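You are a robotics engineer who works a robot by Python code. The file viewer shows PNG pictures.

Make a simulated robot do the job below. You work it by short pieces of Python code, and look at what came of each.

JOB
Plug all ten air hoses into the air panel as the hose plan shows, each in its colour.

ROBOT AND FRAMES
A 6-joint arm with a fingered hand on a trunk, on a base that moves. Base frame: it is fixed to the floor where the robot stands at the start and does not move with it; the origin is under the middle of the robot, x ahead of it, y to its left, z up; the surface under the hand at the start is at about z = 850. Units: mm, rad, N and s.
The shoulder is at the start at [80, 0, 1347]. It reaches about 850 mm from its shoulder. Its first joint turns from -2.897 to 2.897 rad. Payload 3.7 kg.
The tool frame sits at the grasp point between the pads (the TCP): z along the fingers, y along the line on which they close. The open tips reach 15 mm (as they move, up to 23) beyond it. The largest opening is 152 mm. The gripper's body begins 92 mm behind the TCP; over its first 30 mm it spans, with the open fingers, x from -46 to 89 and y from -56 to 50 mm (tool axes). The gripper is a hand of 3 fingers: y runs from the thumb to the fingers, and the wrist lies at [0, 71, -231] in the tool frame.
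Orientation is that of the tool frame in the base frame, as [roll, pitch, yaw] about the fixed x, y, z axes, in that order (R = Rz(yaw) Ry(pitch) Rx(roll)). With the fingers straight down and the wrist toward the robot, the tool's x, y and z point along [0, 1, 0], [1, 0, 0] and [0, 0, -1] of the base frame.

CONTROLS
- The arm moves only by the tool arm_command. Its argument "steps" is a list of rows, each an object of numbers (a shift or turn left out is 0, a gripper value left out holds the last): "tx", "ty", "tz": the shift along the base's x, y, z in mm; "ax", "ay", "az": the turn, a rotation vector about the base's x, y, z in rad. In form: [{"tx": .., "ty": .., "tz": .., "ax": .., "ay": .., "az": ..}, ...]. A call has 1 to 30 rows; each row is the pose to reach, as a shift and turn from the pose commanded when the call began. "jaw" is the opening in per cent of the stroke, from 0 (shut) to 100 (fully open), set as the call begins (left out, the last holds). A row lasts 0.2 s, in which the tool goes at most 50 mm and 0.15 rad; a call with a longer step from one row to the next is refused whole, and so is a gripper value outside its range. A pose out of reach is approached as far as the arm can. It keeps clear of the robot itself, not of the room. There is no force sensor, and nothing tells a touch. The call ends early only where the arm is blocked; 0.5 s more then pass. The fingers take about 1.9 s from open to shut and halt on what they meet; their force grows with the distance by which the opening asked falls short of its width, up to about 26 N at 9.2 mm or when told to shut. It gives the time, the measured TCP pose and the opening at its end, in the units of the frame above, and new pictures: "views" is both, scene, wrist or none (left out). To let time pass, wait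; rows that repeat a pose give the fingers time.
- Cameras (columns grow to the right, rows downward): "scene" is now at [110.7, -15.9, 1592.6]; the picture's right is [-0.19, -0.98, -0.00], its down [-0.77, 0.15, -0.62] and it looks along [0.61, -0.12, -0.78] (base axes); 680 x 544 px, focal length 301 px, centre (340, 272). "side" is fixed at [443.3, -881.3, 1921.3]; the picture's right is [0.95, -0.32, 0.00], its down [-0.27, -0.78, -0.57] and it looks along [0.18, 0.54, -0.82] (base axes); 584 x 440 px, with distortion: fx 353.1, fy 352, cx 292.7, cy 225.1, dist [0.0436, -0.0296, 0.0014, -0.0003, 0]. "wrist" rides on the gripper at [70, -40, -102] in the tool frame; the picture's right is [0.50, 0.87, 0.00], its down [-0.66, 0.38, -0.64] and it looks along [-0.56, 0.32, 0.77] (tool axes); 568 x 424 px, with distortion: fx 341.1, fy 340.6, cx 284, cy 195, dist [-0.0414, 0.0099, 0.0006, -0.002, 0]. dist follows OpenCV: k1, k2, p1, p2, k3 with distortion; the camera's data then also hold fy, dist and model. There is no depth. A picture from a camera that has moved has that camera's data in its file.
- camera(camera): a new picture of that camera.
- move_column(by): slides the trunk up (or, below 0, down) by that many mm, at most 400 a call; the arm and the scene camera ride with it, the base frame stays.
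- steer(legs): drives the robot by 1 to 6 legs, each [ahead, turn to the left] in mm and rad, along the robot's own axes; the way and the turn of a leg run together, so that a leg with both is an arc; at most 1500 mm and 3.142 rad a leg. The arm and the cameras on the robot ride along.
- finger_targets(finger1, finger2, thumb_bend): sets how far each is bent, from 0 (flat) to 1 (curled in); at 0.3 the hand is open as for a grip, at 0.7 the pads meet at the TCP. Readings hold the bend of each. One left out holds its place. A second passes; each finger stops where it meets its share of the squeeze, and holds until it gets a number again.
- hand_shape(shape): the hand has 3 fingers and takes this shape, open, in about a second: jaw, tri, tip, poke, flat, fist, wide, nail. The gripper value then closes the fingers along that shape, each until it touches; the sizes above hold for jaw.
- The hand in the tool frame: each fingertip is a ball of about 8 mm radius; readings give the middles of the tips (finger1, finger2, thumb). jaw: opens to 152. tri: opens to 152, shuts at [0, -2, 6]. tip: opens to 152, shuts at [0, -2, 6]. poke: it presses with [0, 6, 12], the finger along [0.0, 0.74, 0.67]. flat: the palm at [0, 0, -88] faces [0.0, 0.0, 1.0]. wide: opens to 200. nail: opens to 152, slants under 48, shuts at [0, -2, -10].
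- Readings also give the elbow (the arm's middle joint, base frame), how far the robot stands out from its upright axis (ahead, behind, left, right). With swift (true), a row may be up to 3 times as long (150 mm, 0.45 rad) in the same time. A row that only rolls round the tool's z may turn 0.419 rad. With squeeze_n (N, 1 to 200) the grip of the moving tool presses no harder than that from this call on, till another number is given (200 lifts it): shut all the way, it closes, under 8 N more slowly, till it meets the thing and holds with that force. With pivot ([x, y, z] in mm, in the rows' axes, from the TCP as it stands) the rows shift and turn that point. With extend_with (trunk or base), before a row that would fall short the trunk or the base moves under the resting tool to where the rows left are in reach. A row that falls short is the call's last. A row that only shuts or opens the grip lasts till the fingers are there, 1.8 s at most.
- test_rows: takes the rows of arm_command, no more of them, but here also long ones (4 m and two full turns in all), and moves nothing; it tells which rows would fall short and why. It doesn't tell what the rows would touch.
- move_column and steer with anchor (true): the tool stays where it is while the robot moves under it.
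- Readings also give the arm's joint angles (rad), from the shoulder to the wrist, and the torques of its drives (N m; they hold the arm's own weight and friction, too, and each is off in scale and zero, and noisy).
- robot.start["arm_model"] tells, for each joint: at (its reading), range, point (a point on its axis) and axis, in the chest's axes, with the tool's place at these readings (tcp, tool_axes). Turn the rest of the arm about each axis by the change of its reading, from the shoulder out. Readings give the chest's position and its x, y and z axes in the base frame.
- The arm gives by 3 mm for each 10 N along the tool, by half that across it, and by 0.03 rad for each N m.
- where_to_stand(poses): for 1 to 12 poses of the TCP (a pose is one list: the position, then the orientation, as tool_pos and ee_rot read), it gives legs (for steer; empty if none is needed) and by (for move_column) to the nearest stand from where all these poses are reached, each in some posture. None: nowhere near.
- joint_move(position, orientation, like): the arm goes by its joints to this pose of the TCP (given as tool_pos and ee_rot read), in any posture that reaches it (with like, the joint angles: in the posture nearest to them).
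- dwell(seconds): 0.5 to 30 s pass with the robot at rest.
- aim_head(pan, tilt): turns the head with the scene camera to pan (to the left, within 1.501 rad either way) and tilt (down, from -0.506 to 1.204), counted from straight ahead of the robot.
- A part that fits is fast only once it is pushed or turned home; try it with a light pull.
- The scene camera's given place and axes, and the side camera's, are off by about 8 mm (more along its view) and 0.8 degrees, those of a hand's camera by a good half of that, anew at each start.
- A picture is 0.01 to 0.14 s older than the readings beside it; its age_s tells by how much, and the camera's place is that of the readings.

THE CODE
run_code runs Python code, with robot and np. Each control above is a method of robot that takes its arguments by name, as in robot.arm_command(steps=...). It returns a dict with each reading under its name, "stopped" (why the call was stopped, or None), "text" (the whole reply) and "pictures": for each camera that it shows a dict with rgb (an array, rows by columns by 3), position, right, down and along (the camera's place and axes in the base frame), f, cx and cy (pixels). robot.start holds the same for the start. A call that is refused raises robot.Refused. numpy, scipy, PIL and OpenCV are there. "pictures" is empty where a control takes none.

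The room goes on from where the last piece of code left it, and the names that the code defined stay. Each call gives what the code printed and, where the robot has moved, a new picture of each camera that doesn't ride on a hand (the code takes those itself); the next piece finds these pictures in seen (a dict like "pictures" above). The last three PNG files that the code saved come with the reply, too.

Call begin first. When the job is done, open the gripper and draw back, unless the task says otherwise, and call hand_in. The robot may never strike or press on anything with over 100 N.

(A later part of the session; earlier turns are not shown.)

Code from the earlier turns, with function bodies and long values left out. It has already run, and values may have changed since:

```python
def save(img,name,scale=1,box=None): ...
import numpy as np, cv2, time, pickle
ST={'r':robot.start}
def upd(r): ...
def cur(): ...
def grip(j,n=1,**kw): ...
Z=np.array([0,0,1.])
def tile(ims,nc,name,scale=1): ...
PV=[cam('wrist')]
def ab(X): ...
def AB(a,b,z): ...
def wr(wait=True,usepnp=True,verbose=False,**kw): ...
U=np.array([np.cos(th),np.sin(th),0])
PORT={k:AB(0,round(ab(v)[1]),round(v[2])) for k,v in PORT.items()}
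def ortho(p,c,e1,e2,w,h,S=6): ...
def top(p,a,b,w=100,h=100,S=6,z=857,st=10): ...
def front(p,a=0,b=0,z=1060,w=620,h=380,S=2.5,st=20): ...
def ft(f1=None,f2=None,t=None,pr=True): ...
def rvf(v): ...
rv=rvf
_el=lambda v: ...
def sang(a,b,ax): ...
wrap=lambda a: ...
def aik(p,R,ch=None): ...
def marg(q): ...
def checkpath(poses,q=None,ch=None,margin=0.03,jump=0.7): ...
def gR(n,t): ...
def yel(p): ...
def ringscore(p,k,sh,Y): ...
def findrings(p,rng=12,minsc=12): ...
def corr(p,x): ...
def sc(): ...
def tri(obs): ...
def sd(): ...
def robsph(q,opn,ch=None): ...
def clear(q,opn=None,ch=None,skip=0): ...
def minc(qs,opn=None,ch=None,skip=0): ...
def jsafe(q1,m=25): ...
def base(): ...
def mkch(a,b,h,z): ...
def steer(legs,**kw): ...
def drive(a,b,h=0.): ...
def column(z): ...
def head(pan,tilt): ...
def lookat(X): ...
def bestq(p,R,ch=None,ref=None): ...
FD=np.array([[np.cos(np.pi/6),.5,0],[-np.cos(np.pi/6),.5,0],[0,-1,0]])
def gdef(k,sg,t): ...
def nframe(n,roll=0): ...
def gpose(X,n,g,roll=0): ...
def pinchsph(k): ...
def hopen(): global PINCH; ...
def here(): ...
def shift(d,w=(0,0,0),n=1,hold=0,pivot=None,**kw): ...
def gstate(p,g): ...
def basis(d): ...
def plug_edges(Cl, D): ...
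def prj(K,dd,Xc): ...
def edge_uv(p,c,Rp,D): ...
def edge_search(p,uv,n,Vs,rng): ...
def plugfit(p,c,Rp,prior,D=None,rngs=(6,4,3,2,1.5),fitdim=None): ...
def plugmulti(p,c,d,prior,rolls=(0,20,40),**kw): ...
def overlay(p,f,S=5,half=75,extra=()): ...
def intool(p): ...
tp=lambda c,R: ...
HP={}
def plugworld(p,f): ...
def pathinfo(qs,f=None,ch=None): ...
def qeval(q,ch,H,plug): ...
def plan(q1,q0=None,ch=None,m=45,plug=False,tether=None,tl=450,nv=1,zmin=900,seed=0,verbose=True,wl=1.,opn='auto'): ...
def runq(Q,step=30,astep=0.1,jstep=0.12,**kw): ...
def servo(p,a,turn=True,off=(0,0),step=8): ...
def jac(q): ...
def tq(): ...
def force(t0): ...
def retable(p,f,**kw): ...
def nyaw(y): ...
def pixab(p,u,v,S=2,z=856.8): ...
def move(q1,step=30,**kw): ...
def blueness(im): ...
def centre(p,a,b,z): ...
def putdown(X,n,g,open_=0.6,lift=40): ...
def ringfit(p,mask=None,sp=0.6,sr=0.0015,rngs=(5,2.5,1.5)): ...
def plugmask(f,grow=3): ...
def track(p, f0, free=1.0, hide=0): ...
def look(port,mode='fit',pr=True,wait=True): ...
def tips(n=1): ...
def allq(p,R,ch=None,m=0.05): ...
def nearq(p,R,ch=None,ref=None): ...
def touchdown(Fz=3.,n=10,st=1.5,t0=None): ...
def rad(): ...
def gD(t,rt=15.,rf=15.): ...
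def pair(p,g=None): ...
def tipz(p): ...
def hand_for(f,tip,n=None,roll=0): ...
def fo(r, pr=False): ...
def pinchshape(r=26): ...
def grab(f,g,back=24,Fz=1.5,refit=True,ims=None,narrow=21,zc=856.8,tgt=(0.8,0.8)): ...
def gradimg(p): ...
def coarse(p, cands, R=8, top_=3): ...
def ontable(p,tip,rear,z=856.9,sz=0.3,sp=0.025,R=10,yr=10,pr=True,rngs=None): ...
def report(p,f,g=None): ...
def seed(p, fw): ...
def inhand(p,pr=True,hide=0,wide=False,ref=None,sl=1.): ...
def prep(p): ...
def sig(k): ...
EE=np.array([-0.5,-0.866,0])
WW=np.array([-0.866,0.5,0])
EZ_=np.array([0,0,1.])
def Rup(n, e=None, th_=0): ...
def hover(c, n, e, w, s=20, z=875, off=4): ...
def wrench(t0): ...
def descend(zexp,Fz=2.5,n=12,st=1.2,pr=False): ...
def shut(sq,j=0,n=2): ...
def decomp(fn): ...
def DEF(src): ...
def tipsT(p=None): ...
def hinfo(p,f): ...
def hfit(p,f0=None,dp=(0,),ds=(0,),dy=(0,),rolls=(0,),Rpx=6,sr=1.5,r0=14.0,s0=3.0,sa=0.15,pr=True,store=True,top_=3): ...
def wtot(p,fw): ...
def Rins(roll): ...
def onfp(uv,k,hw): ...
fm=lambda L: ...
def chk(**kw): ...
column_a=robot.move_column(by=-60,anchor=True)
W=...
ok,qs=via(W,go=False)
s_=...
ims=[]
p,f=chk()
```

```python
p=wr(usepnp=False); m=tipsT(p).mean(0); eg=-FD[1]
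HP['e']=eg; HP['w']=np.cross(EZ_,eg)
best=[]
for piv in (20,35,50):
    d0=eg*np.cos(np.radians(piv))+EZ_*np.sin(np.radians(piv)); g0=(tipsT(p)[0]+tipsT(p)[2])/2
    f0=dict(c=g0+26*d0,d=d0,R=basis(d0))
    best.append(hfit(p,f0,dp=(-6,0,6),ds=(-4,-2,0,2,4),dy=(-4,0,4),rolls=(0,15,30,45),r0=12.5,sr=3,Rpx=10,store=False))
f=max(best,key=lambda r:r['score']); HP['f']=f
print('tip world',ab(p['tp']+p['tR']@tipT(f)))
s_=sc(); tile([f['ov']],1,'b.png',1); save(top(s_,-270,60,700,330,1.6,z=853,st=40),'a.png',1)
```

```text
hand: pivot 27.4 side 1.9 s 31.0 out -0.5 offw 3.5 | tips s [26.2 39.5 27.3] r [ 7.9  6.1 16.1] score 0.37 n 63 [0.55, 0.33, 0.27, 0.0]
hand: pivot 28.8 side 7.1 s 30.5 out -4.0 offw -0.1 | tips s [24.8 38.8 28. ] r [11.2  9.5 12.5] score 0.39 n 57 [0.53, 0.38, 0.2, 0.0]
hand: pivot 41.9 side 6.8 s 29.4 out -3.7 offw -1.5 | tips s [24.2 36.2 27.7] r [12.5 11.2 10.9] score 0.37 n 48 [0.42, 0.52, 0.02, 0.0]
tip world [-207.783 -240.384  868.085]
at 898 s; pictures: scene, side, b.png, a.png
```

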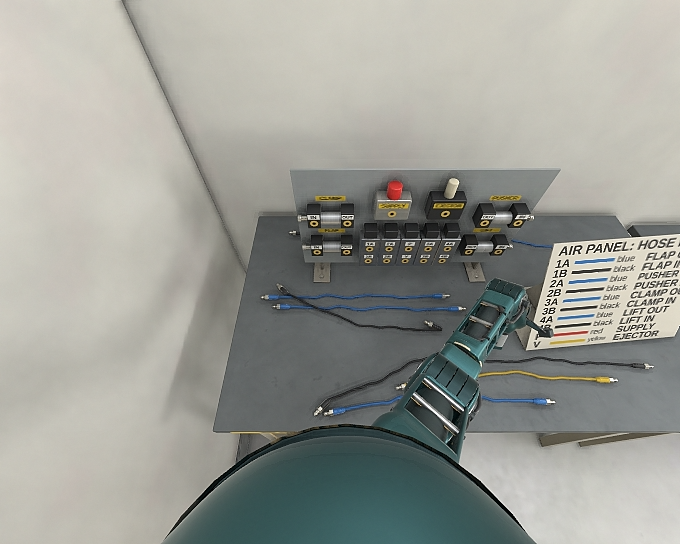

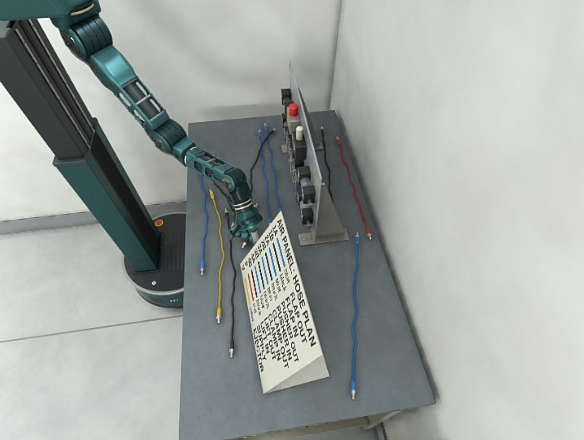

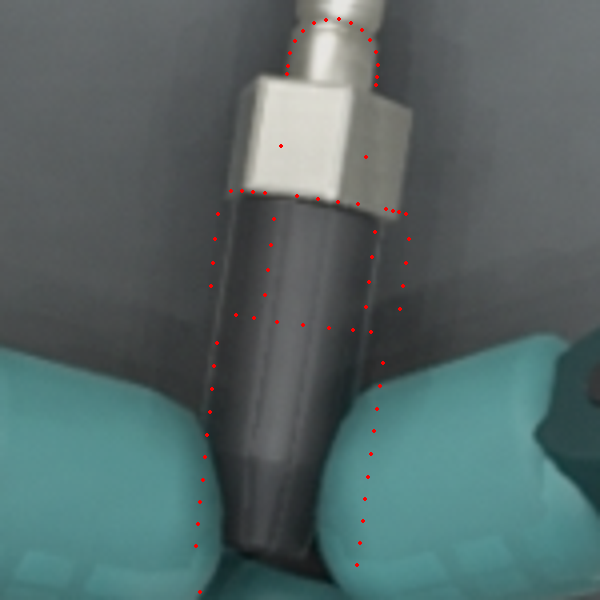

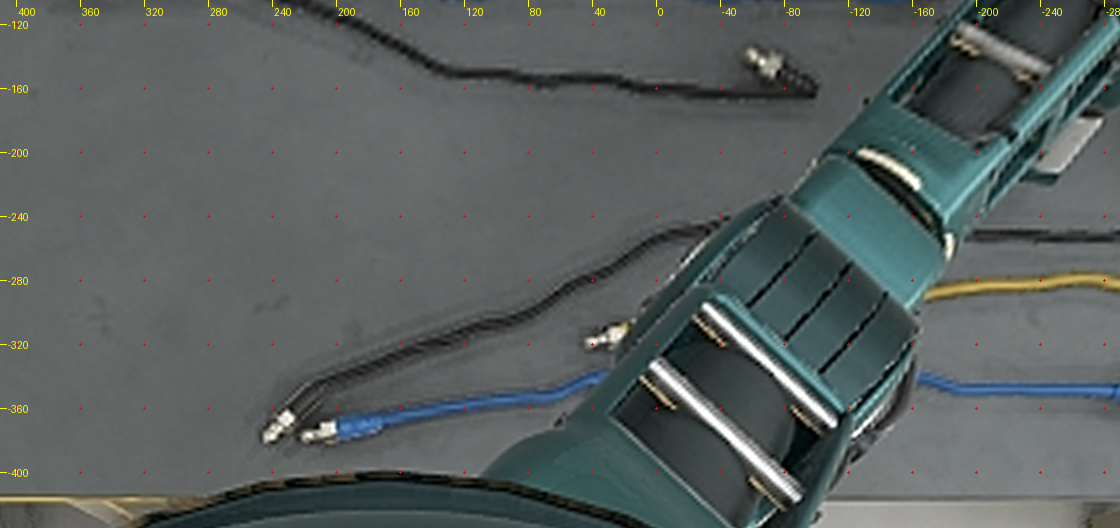

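```python
best=[]
for piv in (30,42):
    d0=eg*np.cos(np.radians(piv))+EZ_*np.sin(np.radians(piv)); g0=(tipsT(p)[0]+tipsT(p)[2])/2
    f0=dict(c=g0+35*d0,d=d0,R=basis(d0))
    best.append(hfit(p,f0,dp=(-6,0,6),ds=(-4,-2,0,2,4),dy=(-8,-4,0,4,8),rolls=(0,15,30,45),r0=12,sr=4,s0=6,Rpx=10,store=False))
f=max(best,key=lambda r:r['score']); HP['f']=f
print('tip world',ab(p['tp']+p['tR']@tipT(f)))
save(f['ov'],'b.png',1); save(p['rgb'],'a.png',1.5)
```

```text
hand: pivot 37.7 side 9.2 s 39.7 out 0.3 offw -1.9 | tips s [33.9 47.  38.2] r [12.9  7.3 11.5] score 0.66 n 59 [0.71, 0.73, 0.55, 0.0]
hand: pivot 37.9 side 9.2 s 39.7 out 0.1 offw -1.9 | tips s [33.9 47.  38.2] r [12.8  7.4 11.5] score 0.66 n 59 [0.7, 0.73, 0.55, 0.0]
tip world [-209.701 -241.039  853.484]
at 898 s; pictures: b.png, a.png
```

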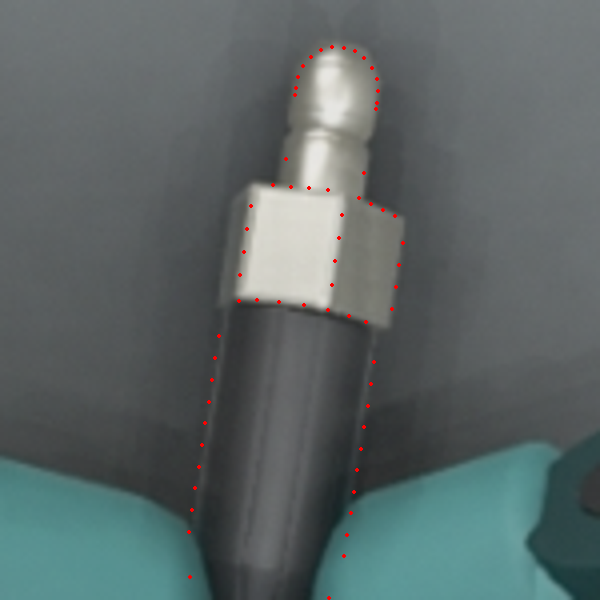

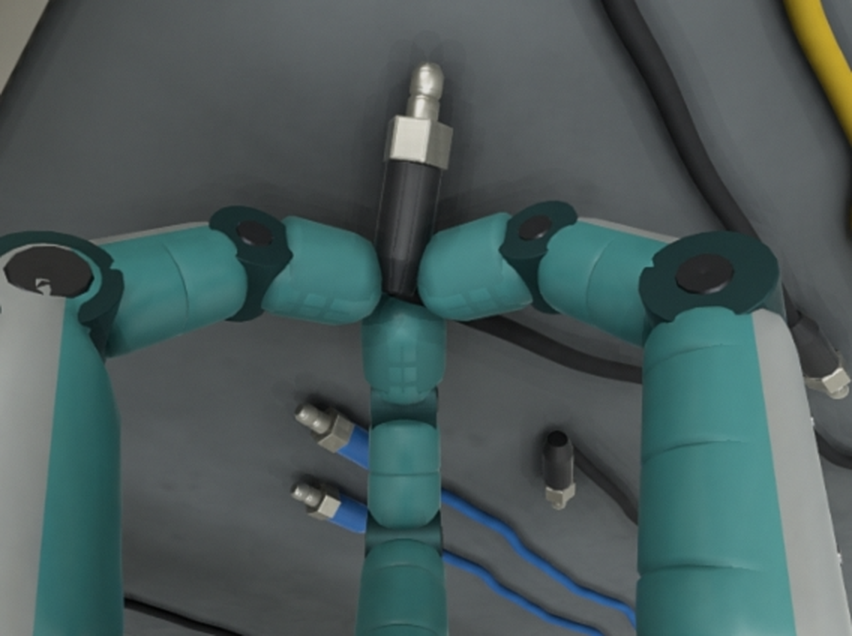

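```python
ims=[]
for i in range(3):
    f=HP['f']; pp,RR=cur(); Tw=pp+RR@tipT(f); G=f['c']-36*f['d']; Gw=pp+RR@G
    v=Gw-Tw; L=np.linalg.norm(v); h=v.copy(); h[2]=0; h/=np.linalg.norm(h); inc=np.arcsin(v[2]/L)+np.radians(9)
    Tw[2]=853.0; Gn=Tw+L*(h*np.cos(inc)+Z*np.sin(inc))
    shift(Gn-Gw,n=3,hold=1)
    p=wr(usepnp=False); f=hfit(p,dp=(0,4,8,12),ds=(-2,0,2),dy=(-4,0,4),rolls=(-15,0,15),r0=11.5,sr=4,s0=5); print('   tip',ab(p['tp']+p['tR']@tipT(f)).round(1),ST['r']['fingertips'])
    ims.append(p['rgb'][20:260,170:400])
tile(ims,3,'a.png',2.5)
```

```text
hand: pivot 34.2 side 8.8 s 40.8 out 6.9 offw -1.5 | tips s [34.9 48.5 39. ] r [15.2  3.5 15.5] score 0.63 n 61 [0.64, 0.66, 0.59, 0.0]
   tip [-212.2 -242.7  857.4] [[12.2, 6.7, -9.0], [-5.8, 4.6, -9.1], [1.0, -14.1, -10.9]]
hand: pivot 32.5 side 8.5 s 40.8 out 8.1 offw -1.5 | tips s [34.9 48.7 38.8] r [15.8  4.1 16.3] score 0.61 n 65 [0.64, 0.57, 0.62, 0.0]
   tip [-216.5 -246.2  858.7] [[12.2, 6.7, -9.0], [-5.8, 4.6, -9.1], [1.0, -14.1, -10.9]]
hand: pivot 32.7 side 8.5 s 40.7 out 7.5 offw -1.5 | tips s [34.8 48.6 38.8] r [15.4  3.7 15.9] score 0.64 n 61 [0.66, 0.68, 0.58, 0.0]
   tip [-219.3 -248.9  858.4] [[12.2, 6.7, -9.0], [-5.8, 4.6, -9.1], [1.0, -14.1, -10.9]]
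at 903 s; pictures: scene, side, a.png
```

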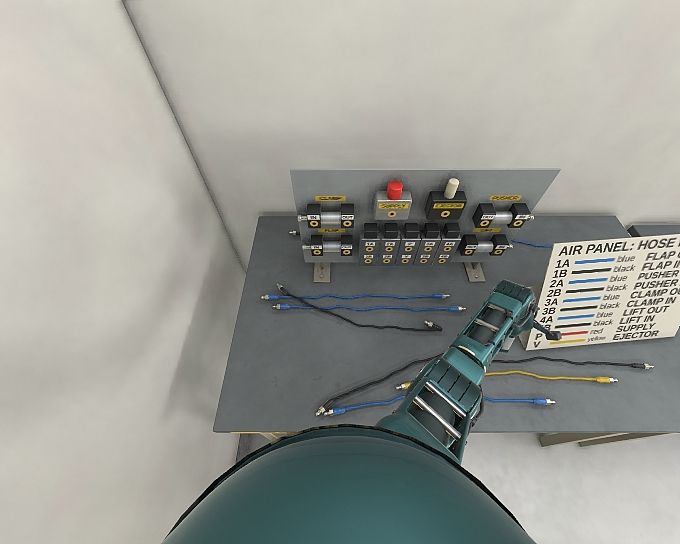

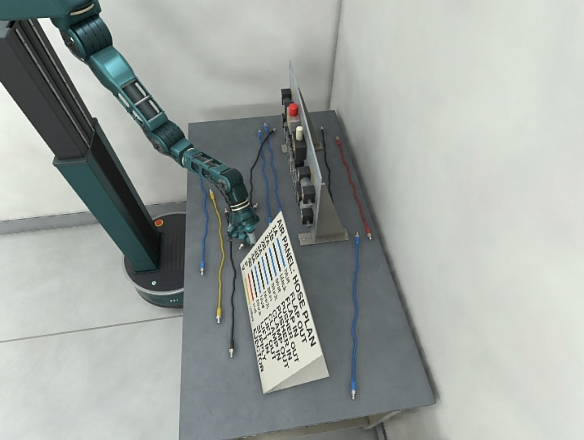

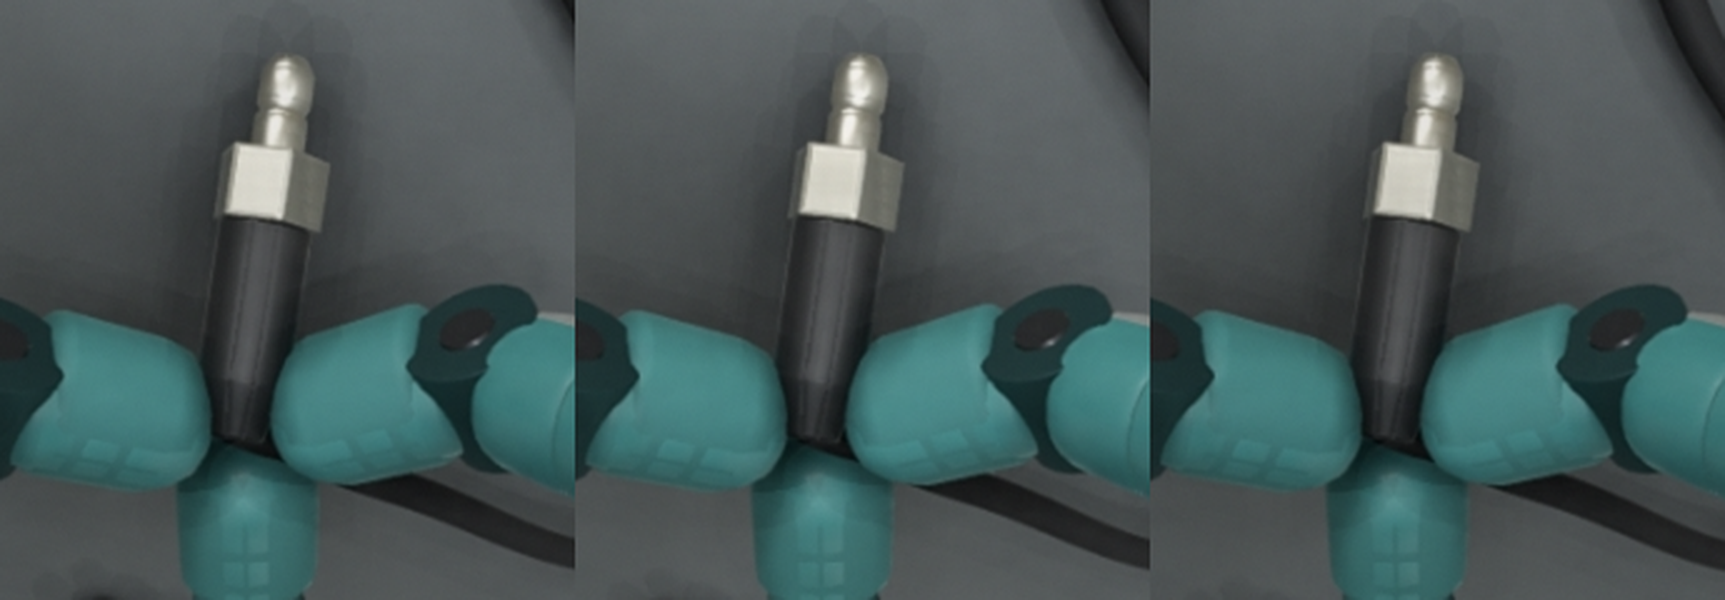

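```python
pp,RR=cur(); R=rv(Z*np.radians(14))@RR
f=HP['f']; X=AB(-172,-240,858)-R@tipT(f)
via([(X,R)],step=10)
shift((0,0,-4),n=2); shift(np.array([0,0,-24.])-9*(R@f['d'])*np.array([1,1,0]),n=6,hold=1)
grip(24); upd(robot.dwell(seconds=0.5)); shift((0,0,60),n=4)
p=wr(); save(top(p,-160,-210,160,130,6),'a.png',1)
s_=sc(); save(top(s_,-270,60,700,330,1.6,z=853,st=40),'b.png',1)
```

```text
at 910 s; pictures: scene, side, a.png, b.png
```

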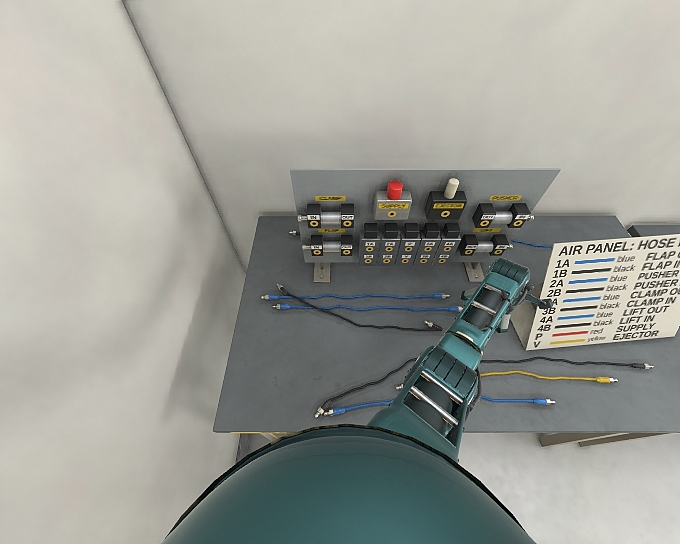

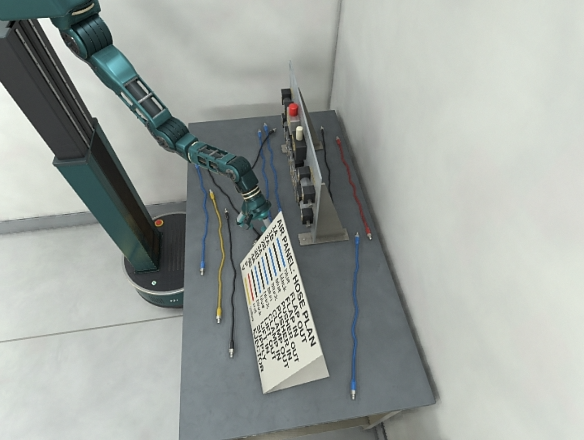

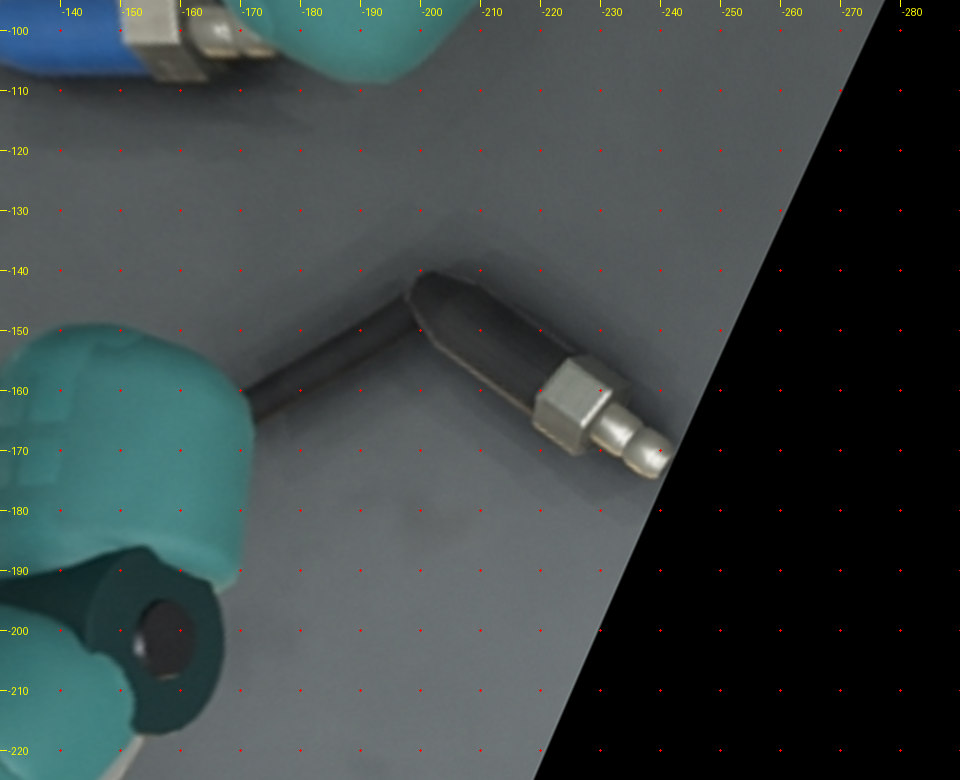

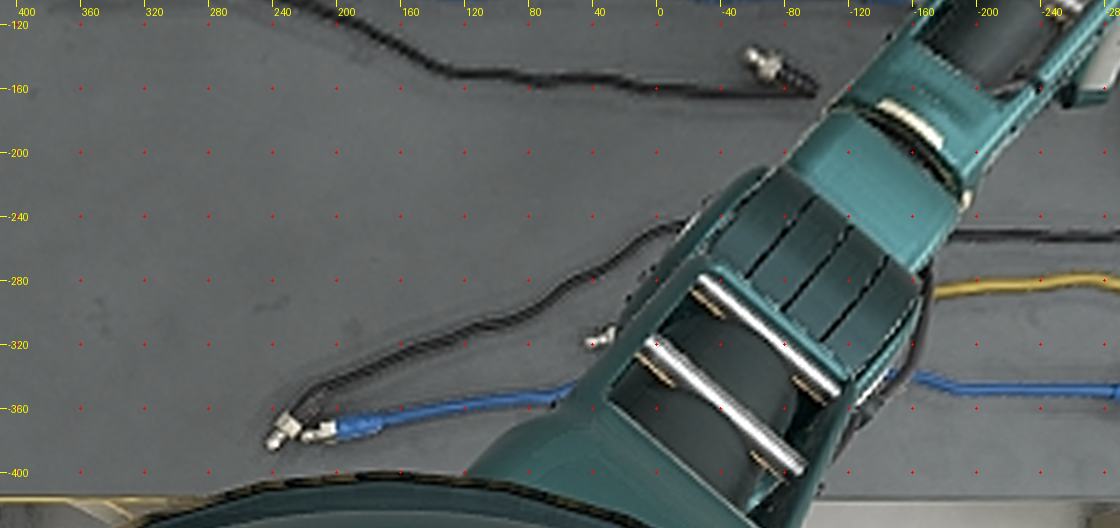

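```python
print(len(PV),[np.round(ab(v['position'])).tolist() for v in PV])
sel=sorted(PV,key=lambda v:np.linalg.norm(ab(v['position'])-np.array([-300,120,1000])))[:2]
for i,v in enumerate(sel): save(front(v,0,130,1010,340,200,3.6,10),'ab'[i]+'.png',1)
```

```text
13 [[-291.0, -30.0, 1199.0], [-325.0, -36.0, 1124.0], [-245.0, 43.0, 1169.0], [-234.0, -95.0, 1173.0], [-250.0, -80.0, 1195.0], [-269.0, -104.0, 1139.0], [-224.0, -30.0, 1201.0], [-254.0, -79.0, 1117.0], [-262.0, -79.0, 1223.0], [-254.0, 168.0, 1216.0], [-240.0, 259.0, 1161.0], [-280.0, -5.0, 1203.0], [-312.0, -3.0, 1141.0]]
at 910 s; pictures: a.png, b.png
```

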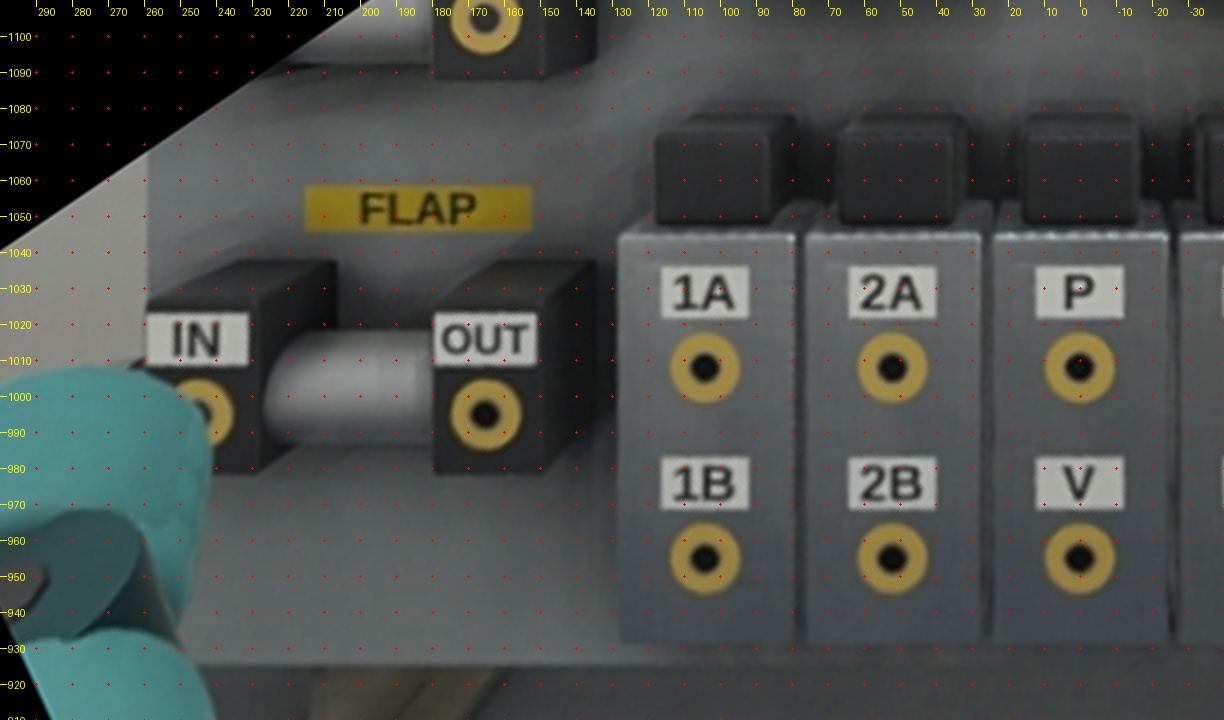

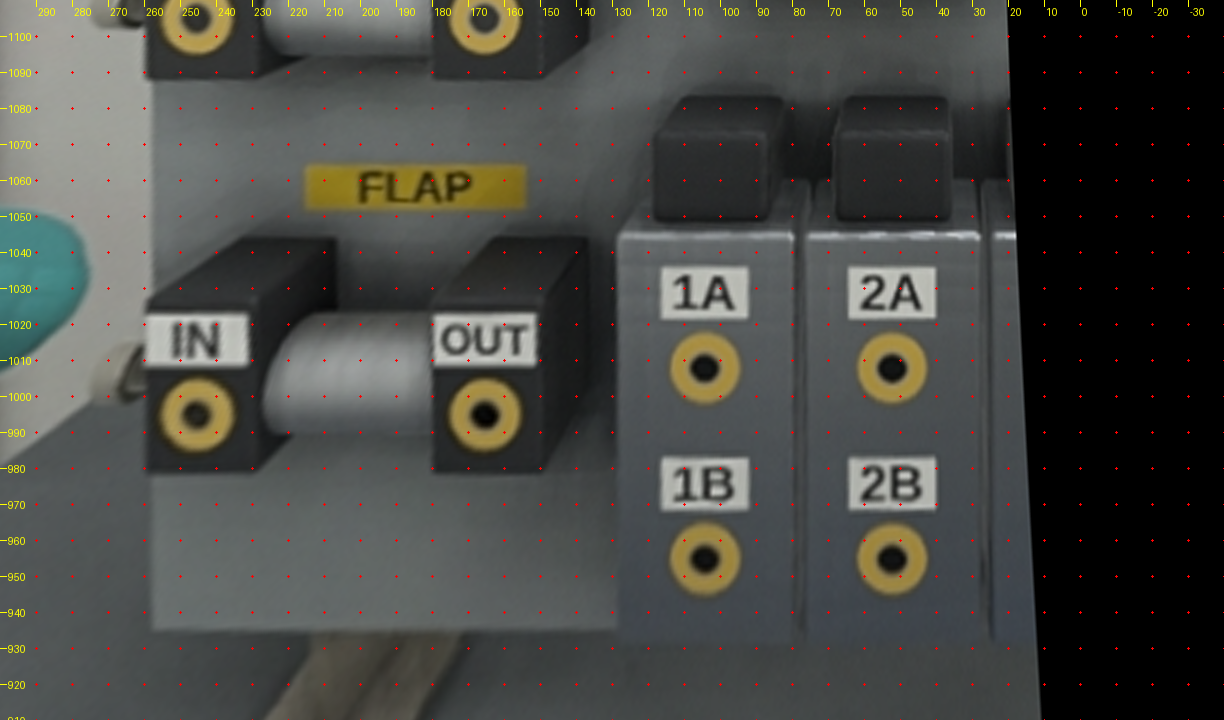

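```python
YY=np.array([0,1.,0])
def RH(lam,yaw=0): return Rup(nyaw(np.radians(yaw)),YY,-np.radians(lam))
print(np.round(RH(90)-Rins(np.radians(-60)),3).max())
for ba,bb,zz in ((-640,179,1410),(-600,100,1402),(-640,60,1402),(-560,100,1402)):
    ch=mkch(ba,bb,0,zz); print(ba,bb,zz)
    print(' pick',[fm(allq(AB(-155,-215,z),Rup(nyaw(np.radians(56))),ch)) for z in (848,905)])
    print(' hook',[fm(allq(AB(-22,245,955),RH(l),ch)) for l in (38,70)])
    print(' 1B',fm(allq(PORT['1B']-12*U,RH(90),ch)))
q=allq(AB(-155,-215,848),Rup(nyaw(np.radians(56))),mkch(-600,100,0,1402))[0]; print({k:round(v) for k,v in clear(q,24,mkch(-600,100,0,1402)).items()})
```

```text
0.0
-640 179 1410
 pick [[], []]
 hook [[[-0.14, 0.51, 1.39, 0.01, -1.93, 0.15]], [[-0.19, 0.16, 1.63, -0.1, -1.27, 0.19]]]
 1B [[0.23, 0.09, 1.43, 0.28, -0.68, -0.37]]
-600 100 1402
 pick [[[0.85, 0.51, 1.02, 0.69, -1.38, 1.75]], [[0.85, 0.5, 1.26, 0.67, -1.55, 1.89]]]
 hook [[], [[-0.44, 0.12, 1.71, -0.22, -1.35, 0.44]]]
 1B [[-0.01, -0.06, 1.63, -0.02, -0.7, 0.02]]
-640 60 1402
 pick [[[0.73, 0.51, 1.03, 0.67, -1.3, 1.85]], [[0.73, 0.5, 1.26, 0.64, -1.48, 1.99]]]
 hook [[[-0.39, 0.62, 1.22, 0.01, -1.87, 0.39]], [[-0.49, 0.28, 1.48, -0.25, -1.3, 0.5]]]
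 1B [[-0.14, 0.07, 1.49, -0.16, -0.7, 0.21]]
-560 100 1402
 pick [[[0.92, 0.42, 1.19, 0.69, -1.47, 1.74]], [[0.92, 0.42, 1.4, 0.68, -1.64, 1.88]]]
 hook [[], [[-0.5, 0.02, 1.83, -0.25, -1.39, 0.49]]]
 1B [[-0.02, -0.17, 1.75, -0.02, -0.7, 0.02]]
{'table': -17, 'panel': 68, 'plate': 78, 'gusL': 440, 'gusR': 114, 'gusL2': 440, 'gusR2': 114, 'wall': 366, 'wallL': 438, 'table2': 582, 'card': 29}
at 910 s; pictures: none, as the robot has not moved
```

```python
column(1470)
via([(AB(-220,-60,1000),RL(300,25)),(AB(-260,60,1010),RL(240,50)),(AB(-260,120,1010),RL(180,55)),(AB(-260,120,1010),RL(120,35)),(AB(-260,100,1000),RL(80,20))],step=30,astep=0.12)
sidestep(-615,80)
X,R=hover(AB(-165,-230,857),nyaw(np.radians(-124)),-EE,WW,z=905)
via([(X+68*Z,R)],step=25); column(1402); via([(X,R)])
p=wr(); fw=ontable(p,(-173,-242),(-143,-198)); save(fw['ov'],'a.png',1)
```

```text
base [-720.299  135.802   -0.498 1470.1  ]
base [-610.479   78.812   -0.    1469.5  ]
table plug c [-165.3 -232.5  856.8] yaw -129.5 pitch 0.1 score 0.64 n 64 [0.89, 0.64, 0.56, 0.52]
at 934 s; pictures: scene, side, a.png
```

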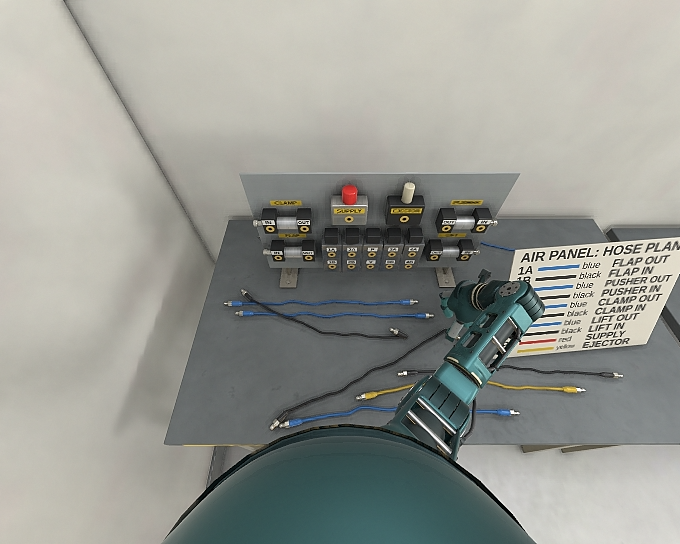

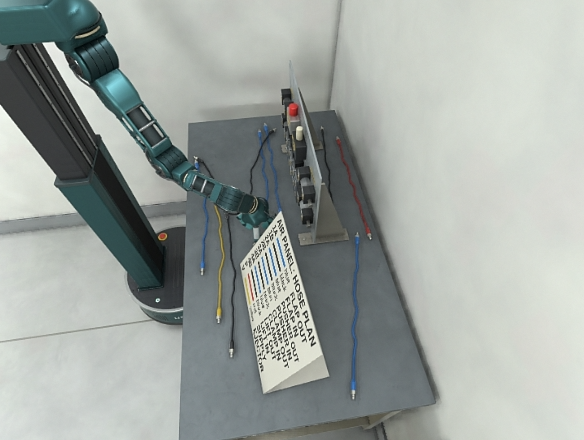

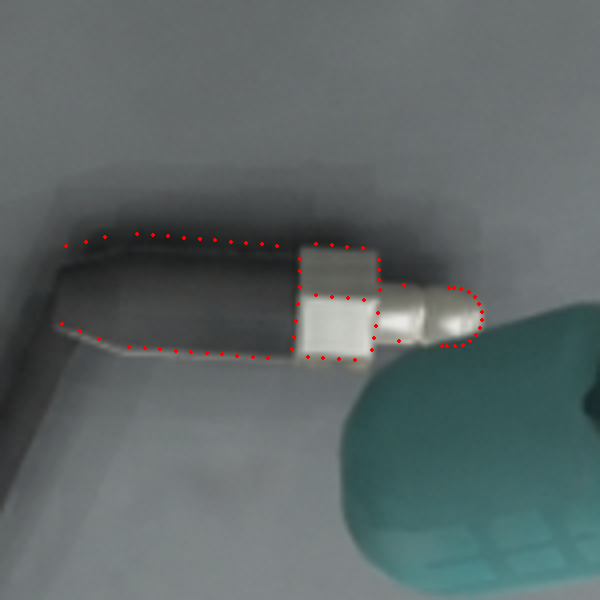

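```python
fw['yaw']=np.radians(-126.5)
p,f=npick(fw,s=23,e=-EE,w=WW,sq=(5,12,22))
i0=p['rgb'][100:300,150:400]
shift((0,0,50),n=4); column(1470)
W=[(AB(-190,-100,990),RL(80,20)),(AB(-170,60,990),RL(150,42)),(AB(-120,200,975),RH(42)),(AB(-75,235,955),RH(40))]
ok,qs=via(W,go=False); print(ok,np.round(qs[-1],2),min(marg(q) for q in qs),minc(qs,hopen()))
if ok:
    via(W,step=18,astep=0.08); p,f=chk()
    tile([i0,p['rgb'][100:300,150:400]],2,'a.png',2.5); save(p['rgb'],'b.png',1.5)
```

```text
touch at cmd z 846.1 [-0.8 -0.3 -3.3]
tcp z 848.7
opening 18.8 [[14.3, 7.6, -10.5], [-14.6, 8.4, -11.2], [-0.9, -16.0, -11.1]]
opening 12.7 [[9.7, 5.9, -11.0], [-15.0, 7.8, -9.7], [1.0, -12.7, -12.2]]
opening 9.8 [[7.7, 5.1, -12.1], [-15.2, 9.5, -9.9], [0.3, -9.1, -11.8]]
hand: pivot 0.8 side 7.6 s 28.0 out 3.4 offw 4.4 | tips s [21.6 26.1 36.3] r [13.8 10.5 11.7] score 0.69 n 33 [0.92, 0.85, 0.58, 1.0]
True [-0.4   0.3   1.49  0.   -1.79  0.4 ] 0.11689792145413325 (np.float64(30.736915070164436), 'card')
hand: pivot 1.3 side 8.2 s 27.9 out 3.7 offw 3.8 | tips s [21.8 26.  35.8] r [13.  11.3 11.8] score 0.69 n 32 [0.96, 0.8, 0.85, 0.94]
    [[6.8, 3.6, -12.0], [-16.6, 8.3, -8.9], [0.0, -8.7, -13.2]] [-73. 234. 955.]
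at 957 s; pictures: scene, side, a.png, b.png
```

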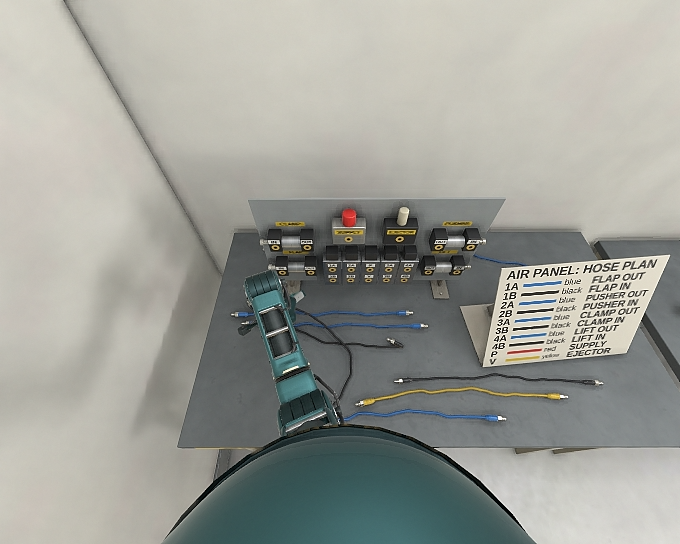

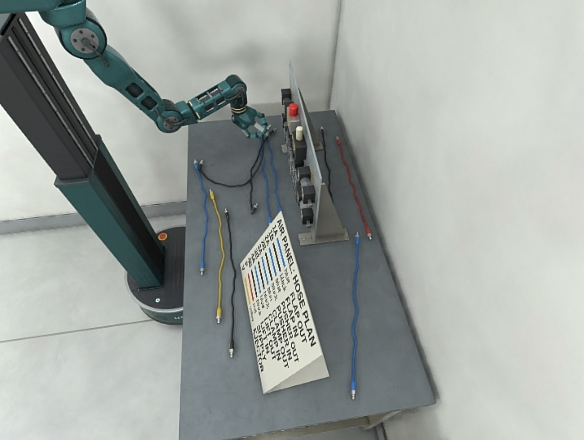

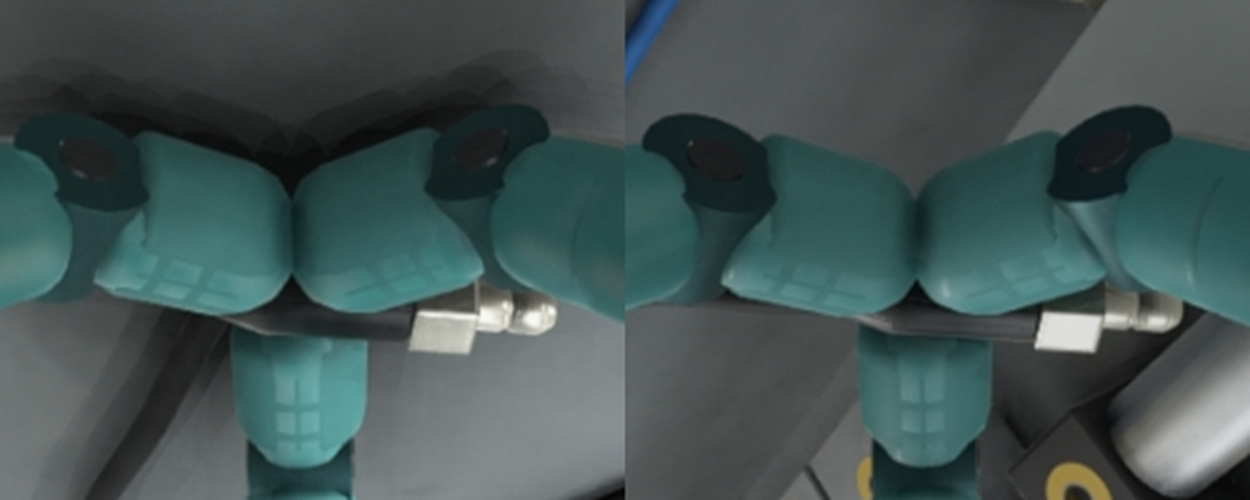

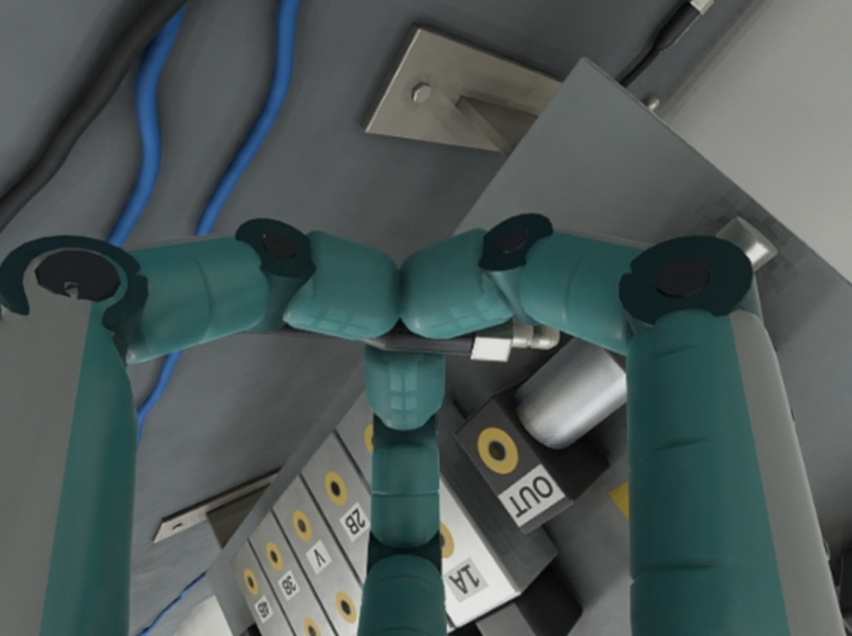

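```python
shift(-10*U-35*Z,n=4)
shut(14,n=3)
ft(t=0.59); upd(robot.dwell(seconds=0.5))
p=wr(usepnp=False)
DEF('''
def hfit2(p,f0=None,dp=(0,),ds=(0,),dy=(0,),rolls=(0,),Rpx=6,sr=1.5,r0=12.0,s0=4.0,sa=0.2,pr=True,store=True,top_=3,use=(0,1)):
    # in-hand fit with only the fingers in `use` touching; angles are told about the +y gap
    f0=f0 or HP['f']; q=intool(p); T=tipsT(p)[list(use)]; m=T.mean(0)
    g=f0['c']+((m-f0['c'])@f0['d'])*f0['d']; cands=[]; d0=f0['d']
    ax=np.array([1.,0,0]); ax=ax-d0*(ax@d0); ax/=np.linalg.norm(ax); ay=np.cross(ax,d0)
    for a_ in dp:
      for y in dy:
        Rr=rv(ax*np.radians(a_))@rv(ay*np.radians(y))
        for s_ in ds:
            for ro in rolls:
                Rp=Rr@f0['R']@rv(np.array([0,0,np.radians(ro)]))
                cands.append((g+Rr@(f0['c']-g)+s_*Rp[:,2],Rp))
    st=[(f0['c'],f0['R'])]
    if len(cands)>1: st+=[(c,Rp) for S,c,Rp in coarse(q,cands,Rpx,top_)]
    fs=[]
    for c0,R0 in st:
        def prior(c,Rp,c0=c0,R0=R0):
            d=Rp[:,2]; v=T-c; rr=np.linalg.norm(v-(v@d)[:,None]*d,axis=1)
            return np.r_[(rr-r0)/sr,(c-c0)/s0,(d-R0[:,2])/sa]
        fs.append(plugfit(q,c0,R0,prior,rngs=(3,2.5,2,1.5)))
    f=max(fs,key=lambda r:r['score']*min(r['n'],60)**0.3); f['ov']=overlay(q,f,4,75)
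    info2(p,f,use,pr)
    if store: HP['f']=f
    return f
def info2(p,f,use=(0,1),pr=True):
    T=tipsT(p); c=f['c']; d=f['d']; s_=(T-c)@d; rr=np.linalg.norm((T-c)-s_[:,None]*d,axis=1)
    m=T[list(use)].mean(0); g=c+((m-c)@d)*d; f['G']=g; f['s']=-(m-c)@d
    f['piv']=np.degrees(np.arctan2(d[2],d[1])); f['side']=np.degrees(np.arcsin(d[0]))
    o=np.cross([1.,0,0],d); o/=np.linalg.norm(o); f['out']=(g-m)@o
    if pr: print('hand: pivot %.1f side %.1f s %.1f out %.1f offx %.1f | tips s'%(f['piv'],f['side'],f['s'],f['out'],(g-m)[0]),(-s_).round(1),'r',rr.round(1),'score %.2f n %d'%(f['score'],f['n']),f['sg'])
''')
f=hfit2(p,dp=(-12,-6,0,6,12),dy=(-15,-10,-5,0,5,10,15),ds=(-2,0,2),rolls=(0,20,40))
save(f['ov'],'a.png',1); save(p['rgb'],'b.png',1.5)
```

```text
opening 8.2 [[6.8, 3.6, -12.0], [-16.3, 9.1, -8.4], [-0.8, -9.5, -11.4]]
{'thumb_bend': 0.59} bend [0.75, 0.7, 0.42] tips [[8.2, 5.7, -11.2], [-14.8, 9.6, -7.7], [0.2, -40.4, -0.5]] open 31.5
hand: pivot 1.2 side 15.0 s 22.0 out 2.8 offx -0.6 | tips s [20.9 23.  68.6] r [13.1 11.1 18.1] score 0.80 n 42 [0.86, 0.85, 0.65, 0.6]
at 961 s; pictures: scene, side, a.png, b.png
```

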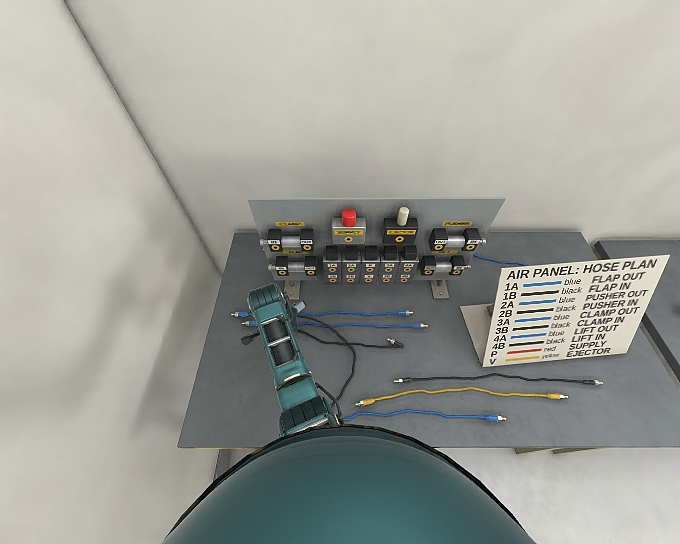

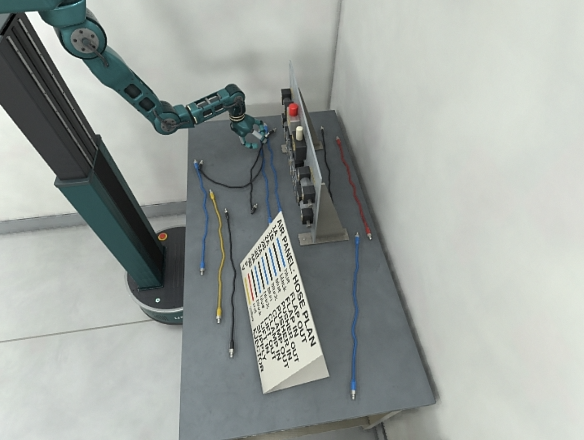

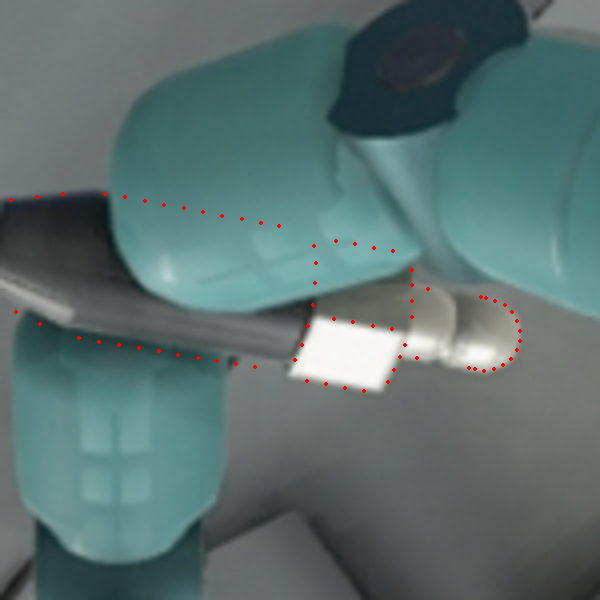

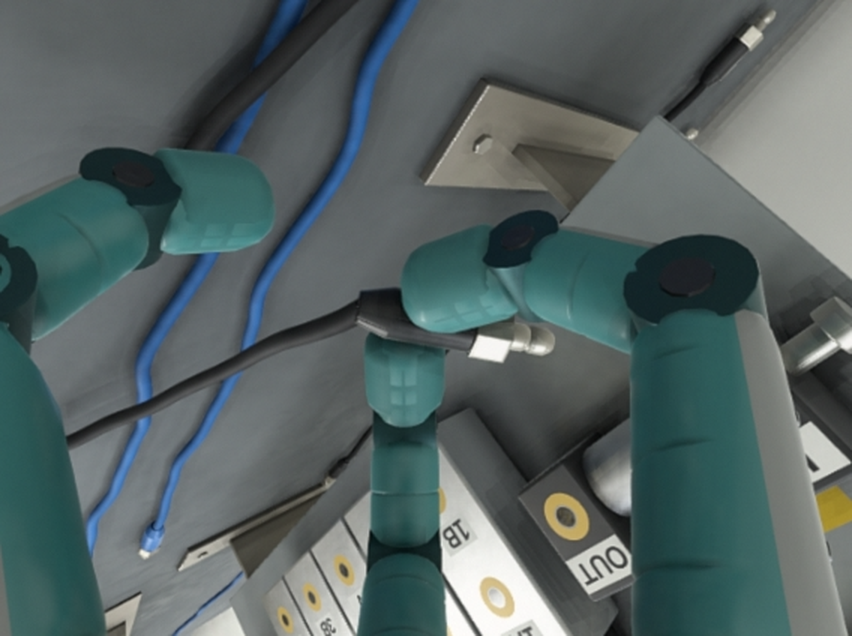

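```python
DEF('''
def hookpose(f,lam,phi,bh,zh,aT=4.5,dz=0,yaw=0):
    Rr=rv(np.array([1.,0,0])*np.radians(phi-f['piv'])); T=f['G']+Rr@(tipT(f)-f['G']); R=RH(lam,yaw)
    pit=np.radians(lam-phi); zT=zh-3.5/max(np.cos(min(pit,0)),0.5)+aT*np.tan(min(pit,0))+dz
    return AB(aT,bh,zT)-R@T,R
def handa(P,R): return ab(P)[0]+support(R.T@U)[0]
''')
f=HP['f']
for lam,phi in ((40,1),(42,15),(46,30),(52,50),(60,70),(68,90)):
    P,R=hookpose(f,lam,phi,245,978.5); print(lam,phi,ab(P).round(1),'hand front a %.1f'%handa(P,R))
P,R=hookpose(f,40,f['piv'],245,978.5,dz=-8)
via([(P-25*U,R)],step=12)
p=wr(); print('ring corr',p['tp']-cur()[0]); f=hfit2(p,dp=(-6,0,6),dy=(-4,0,4))
P,R=hookpose(f,40,f['piv'],245,978.5,dz=-8); off=p['tp']-cur()[0]
via([(P-off,R)],step=6); ims=[]
for lam,phi in ((42,14),(45,28)):
    P,R=hookpose(HP['f'],lam,phi,245,978.5); via([(P-off,R)],step=3,astep=0.03)
    p=wr(usepnp=False); f=hfit2(p,dp=(0,5,10,15,20),dy=(-5,0,5),ds=(-2,0,2),rolls=(-15,0,15)); ims.append(p['rgb'][90:310,180:430]); print(ST['r']['fingertips'])
tile(ims,2,'a.png',3)
```

```text
40 1 [-21.6 240.5 945.2] hand front a -6.1
42 15 [-24.9 240.5 950.6] hand front a -10.3
46 30 [-26.4 240.5 956.2] hand front a -13.8
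52 50 [-26.5 240.5 963.7] hand front a -16.9
60 70 [-24.6 240.5 969.6] hand front a -18.4
68 90 [-21.5 240.5 975. ] hand front a -17.1
ring corr [ 0.401 -0.291 -0.363]
hand: pivot 0.6 side 15.3 s 22.4 out 3.8 offx -1.3 | tips s [21.2 23.5 69. ] r [14.1 10.4 18.6] score 0.76 n 42 [0.77, 0.87, 0.59, 0.59]
hand: pivot 22.0 side 9.2 s 23.5 out 2.8 offx -0.4 | tips s [24.1 22.9 64.7] r [12.7 11.5 26.5] score 0.42 n 24 [0.72, 0.96, 0.17, 0.95]
[[8.2, 5.7, -11.2], [-14.8, 9.6, -7.7], [0.0, -41.7, -0.1]]
hand: pivot 32.2 side 14.9 s 22.3 out 2.9 offx -0.6 | tips s [21.9 22.8 57. ] r [12.9 11.4 34.1] score 0.23 n 13 [0.0, 0.84, 0.48, 0.92]
[[8.2, 5.7, -11.2], [-14.8, 9.6, -7.7], [0.0, -41.7, -0.1]]
at 967 s; pictures: scene, side, a.png
```

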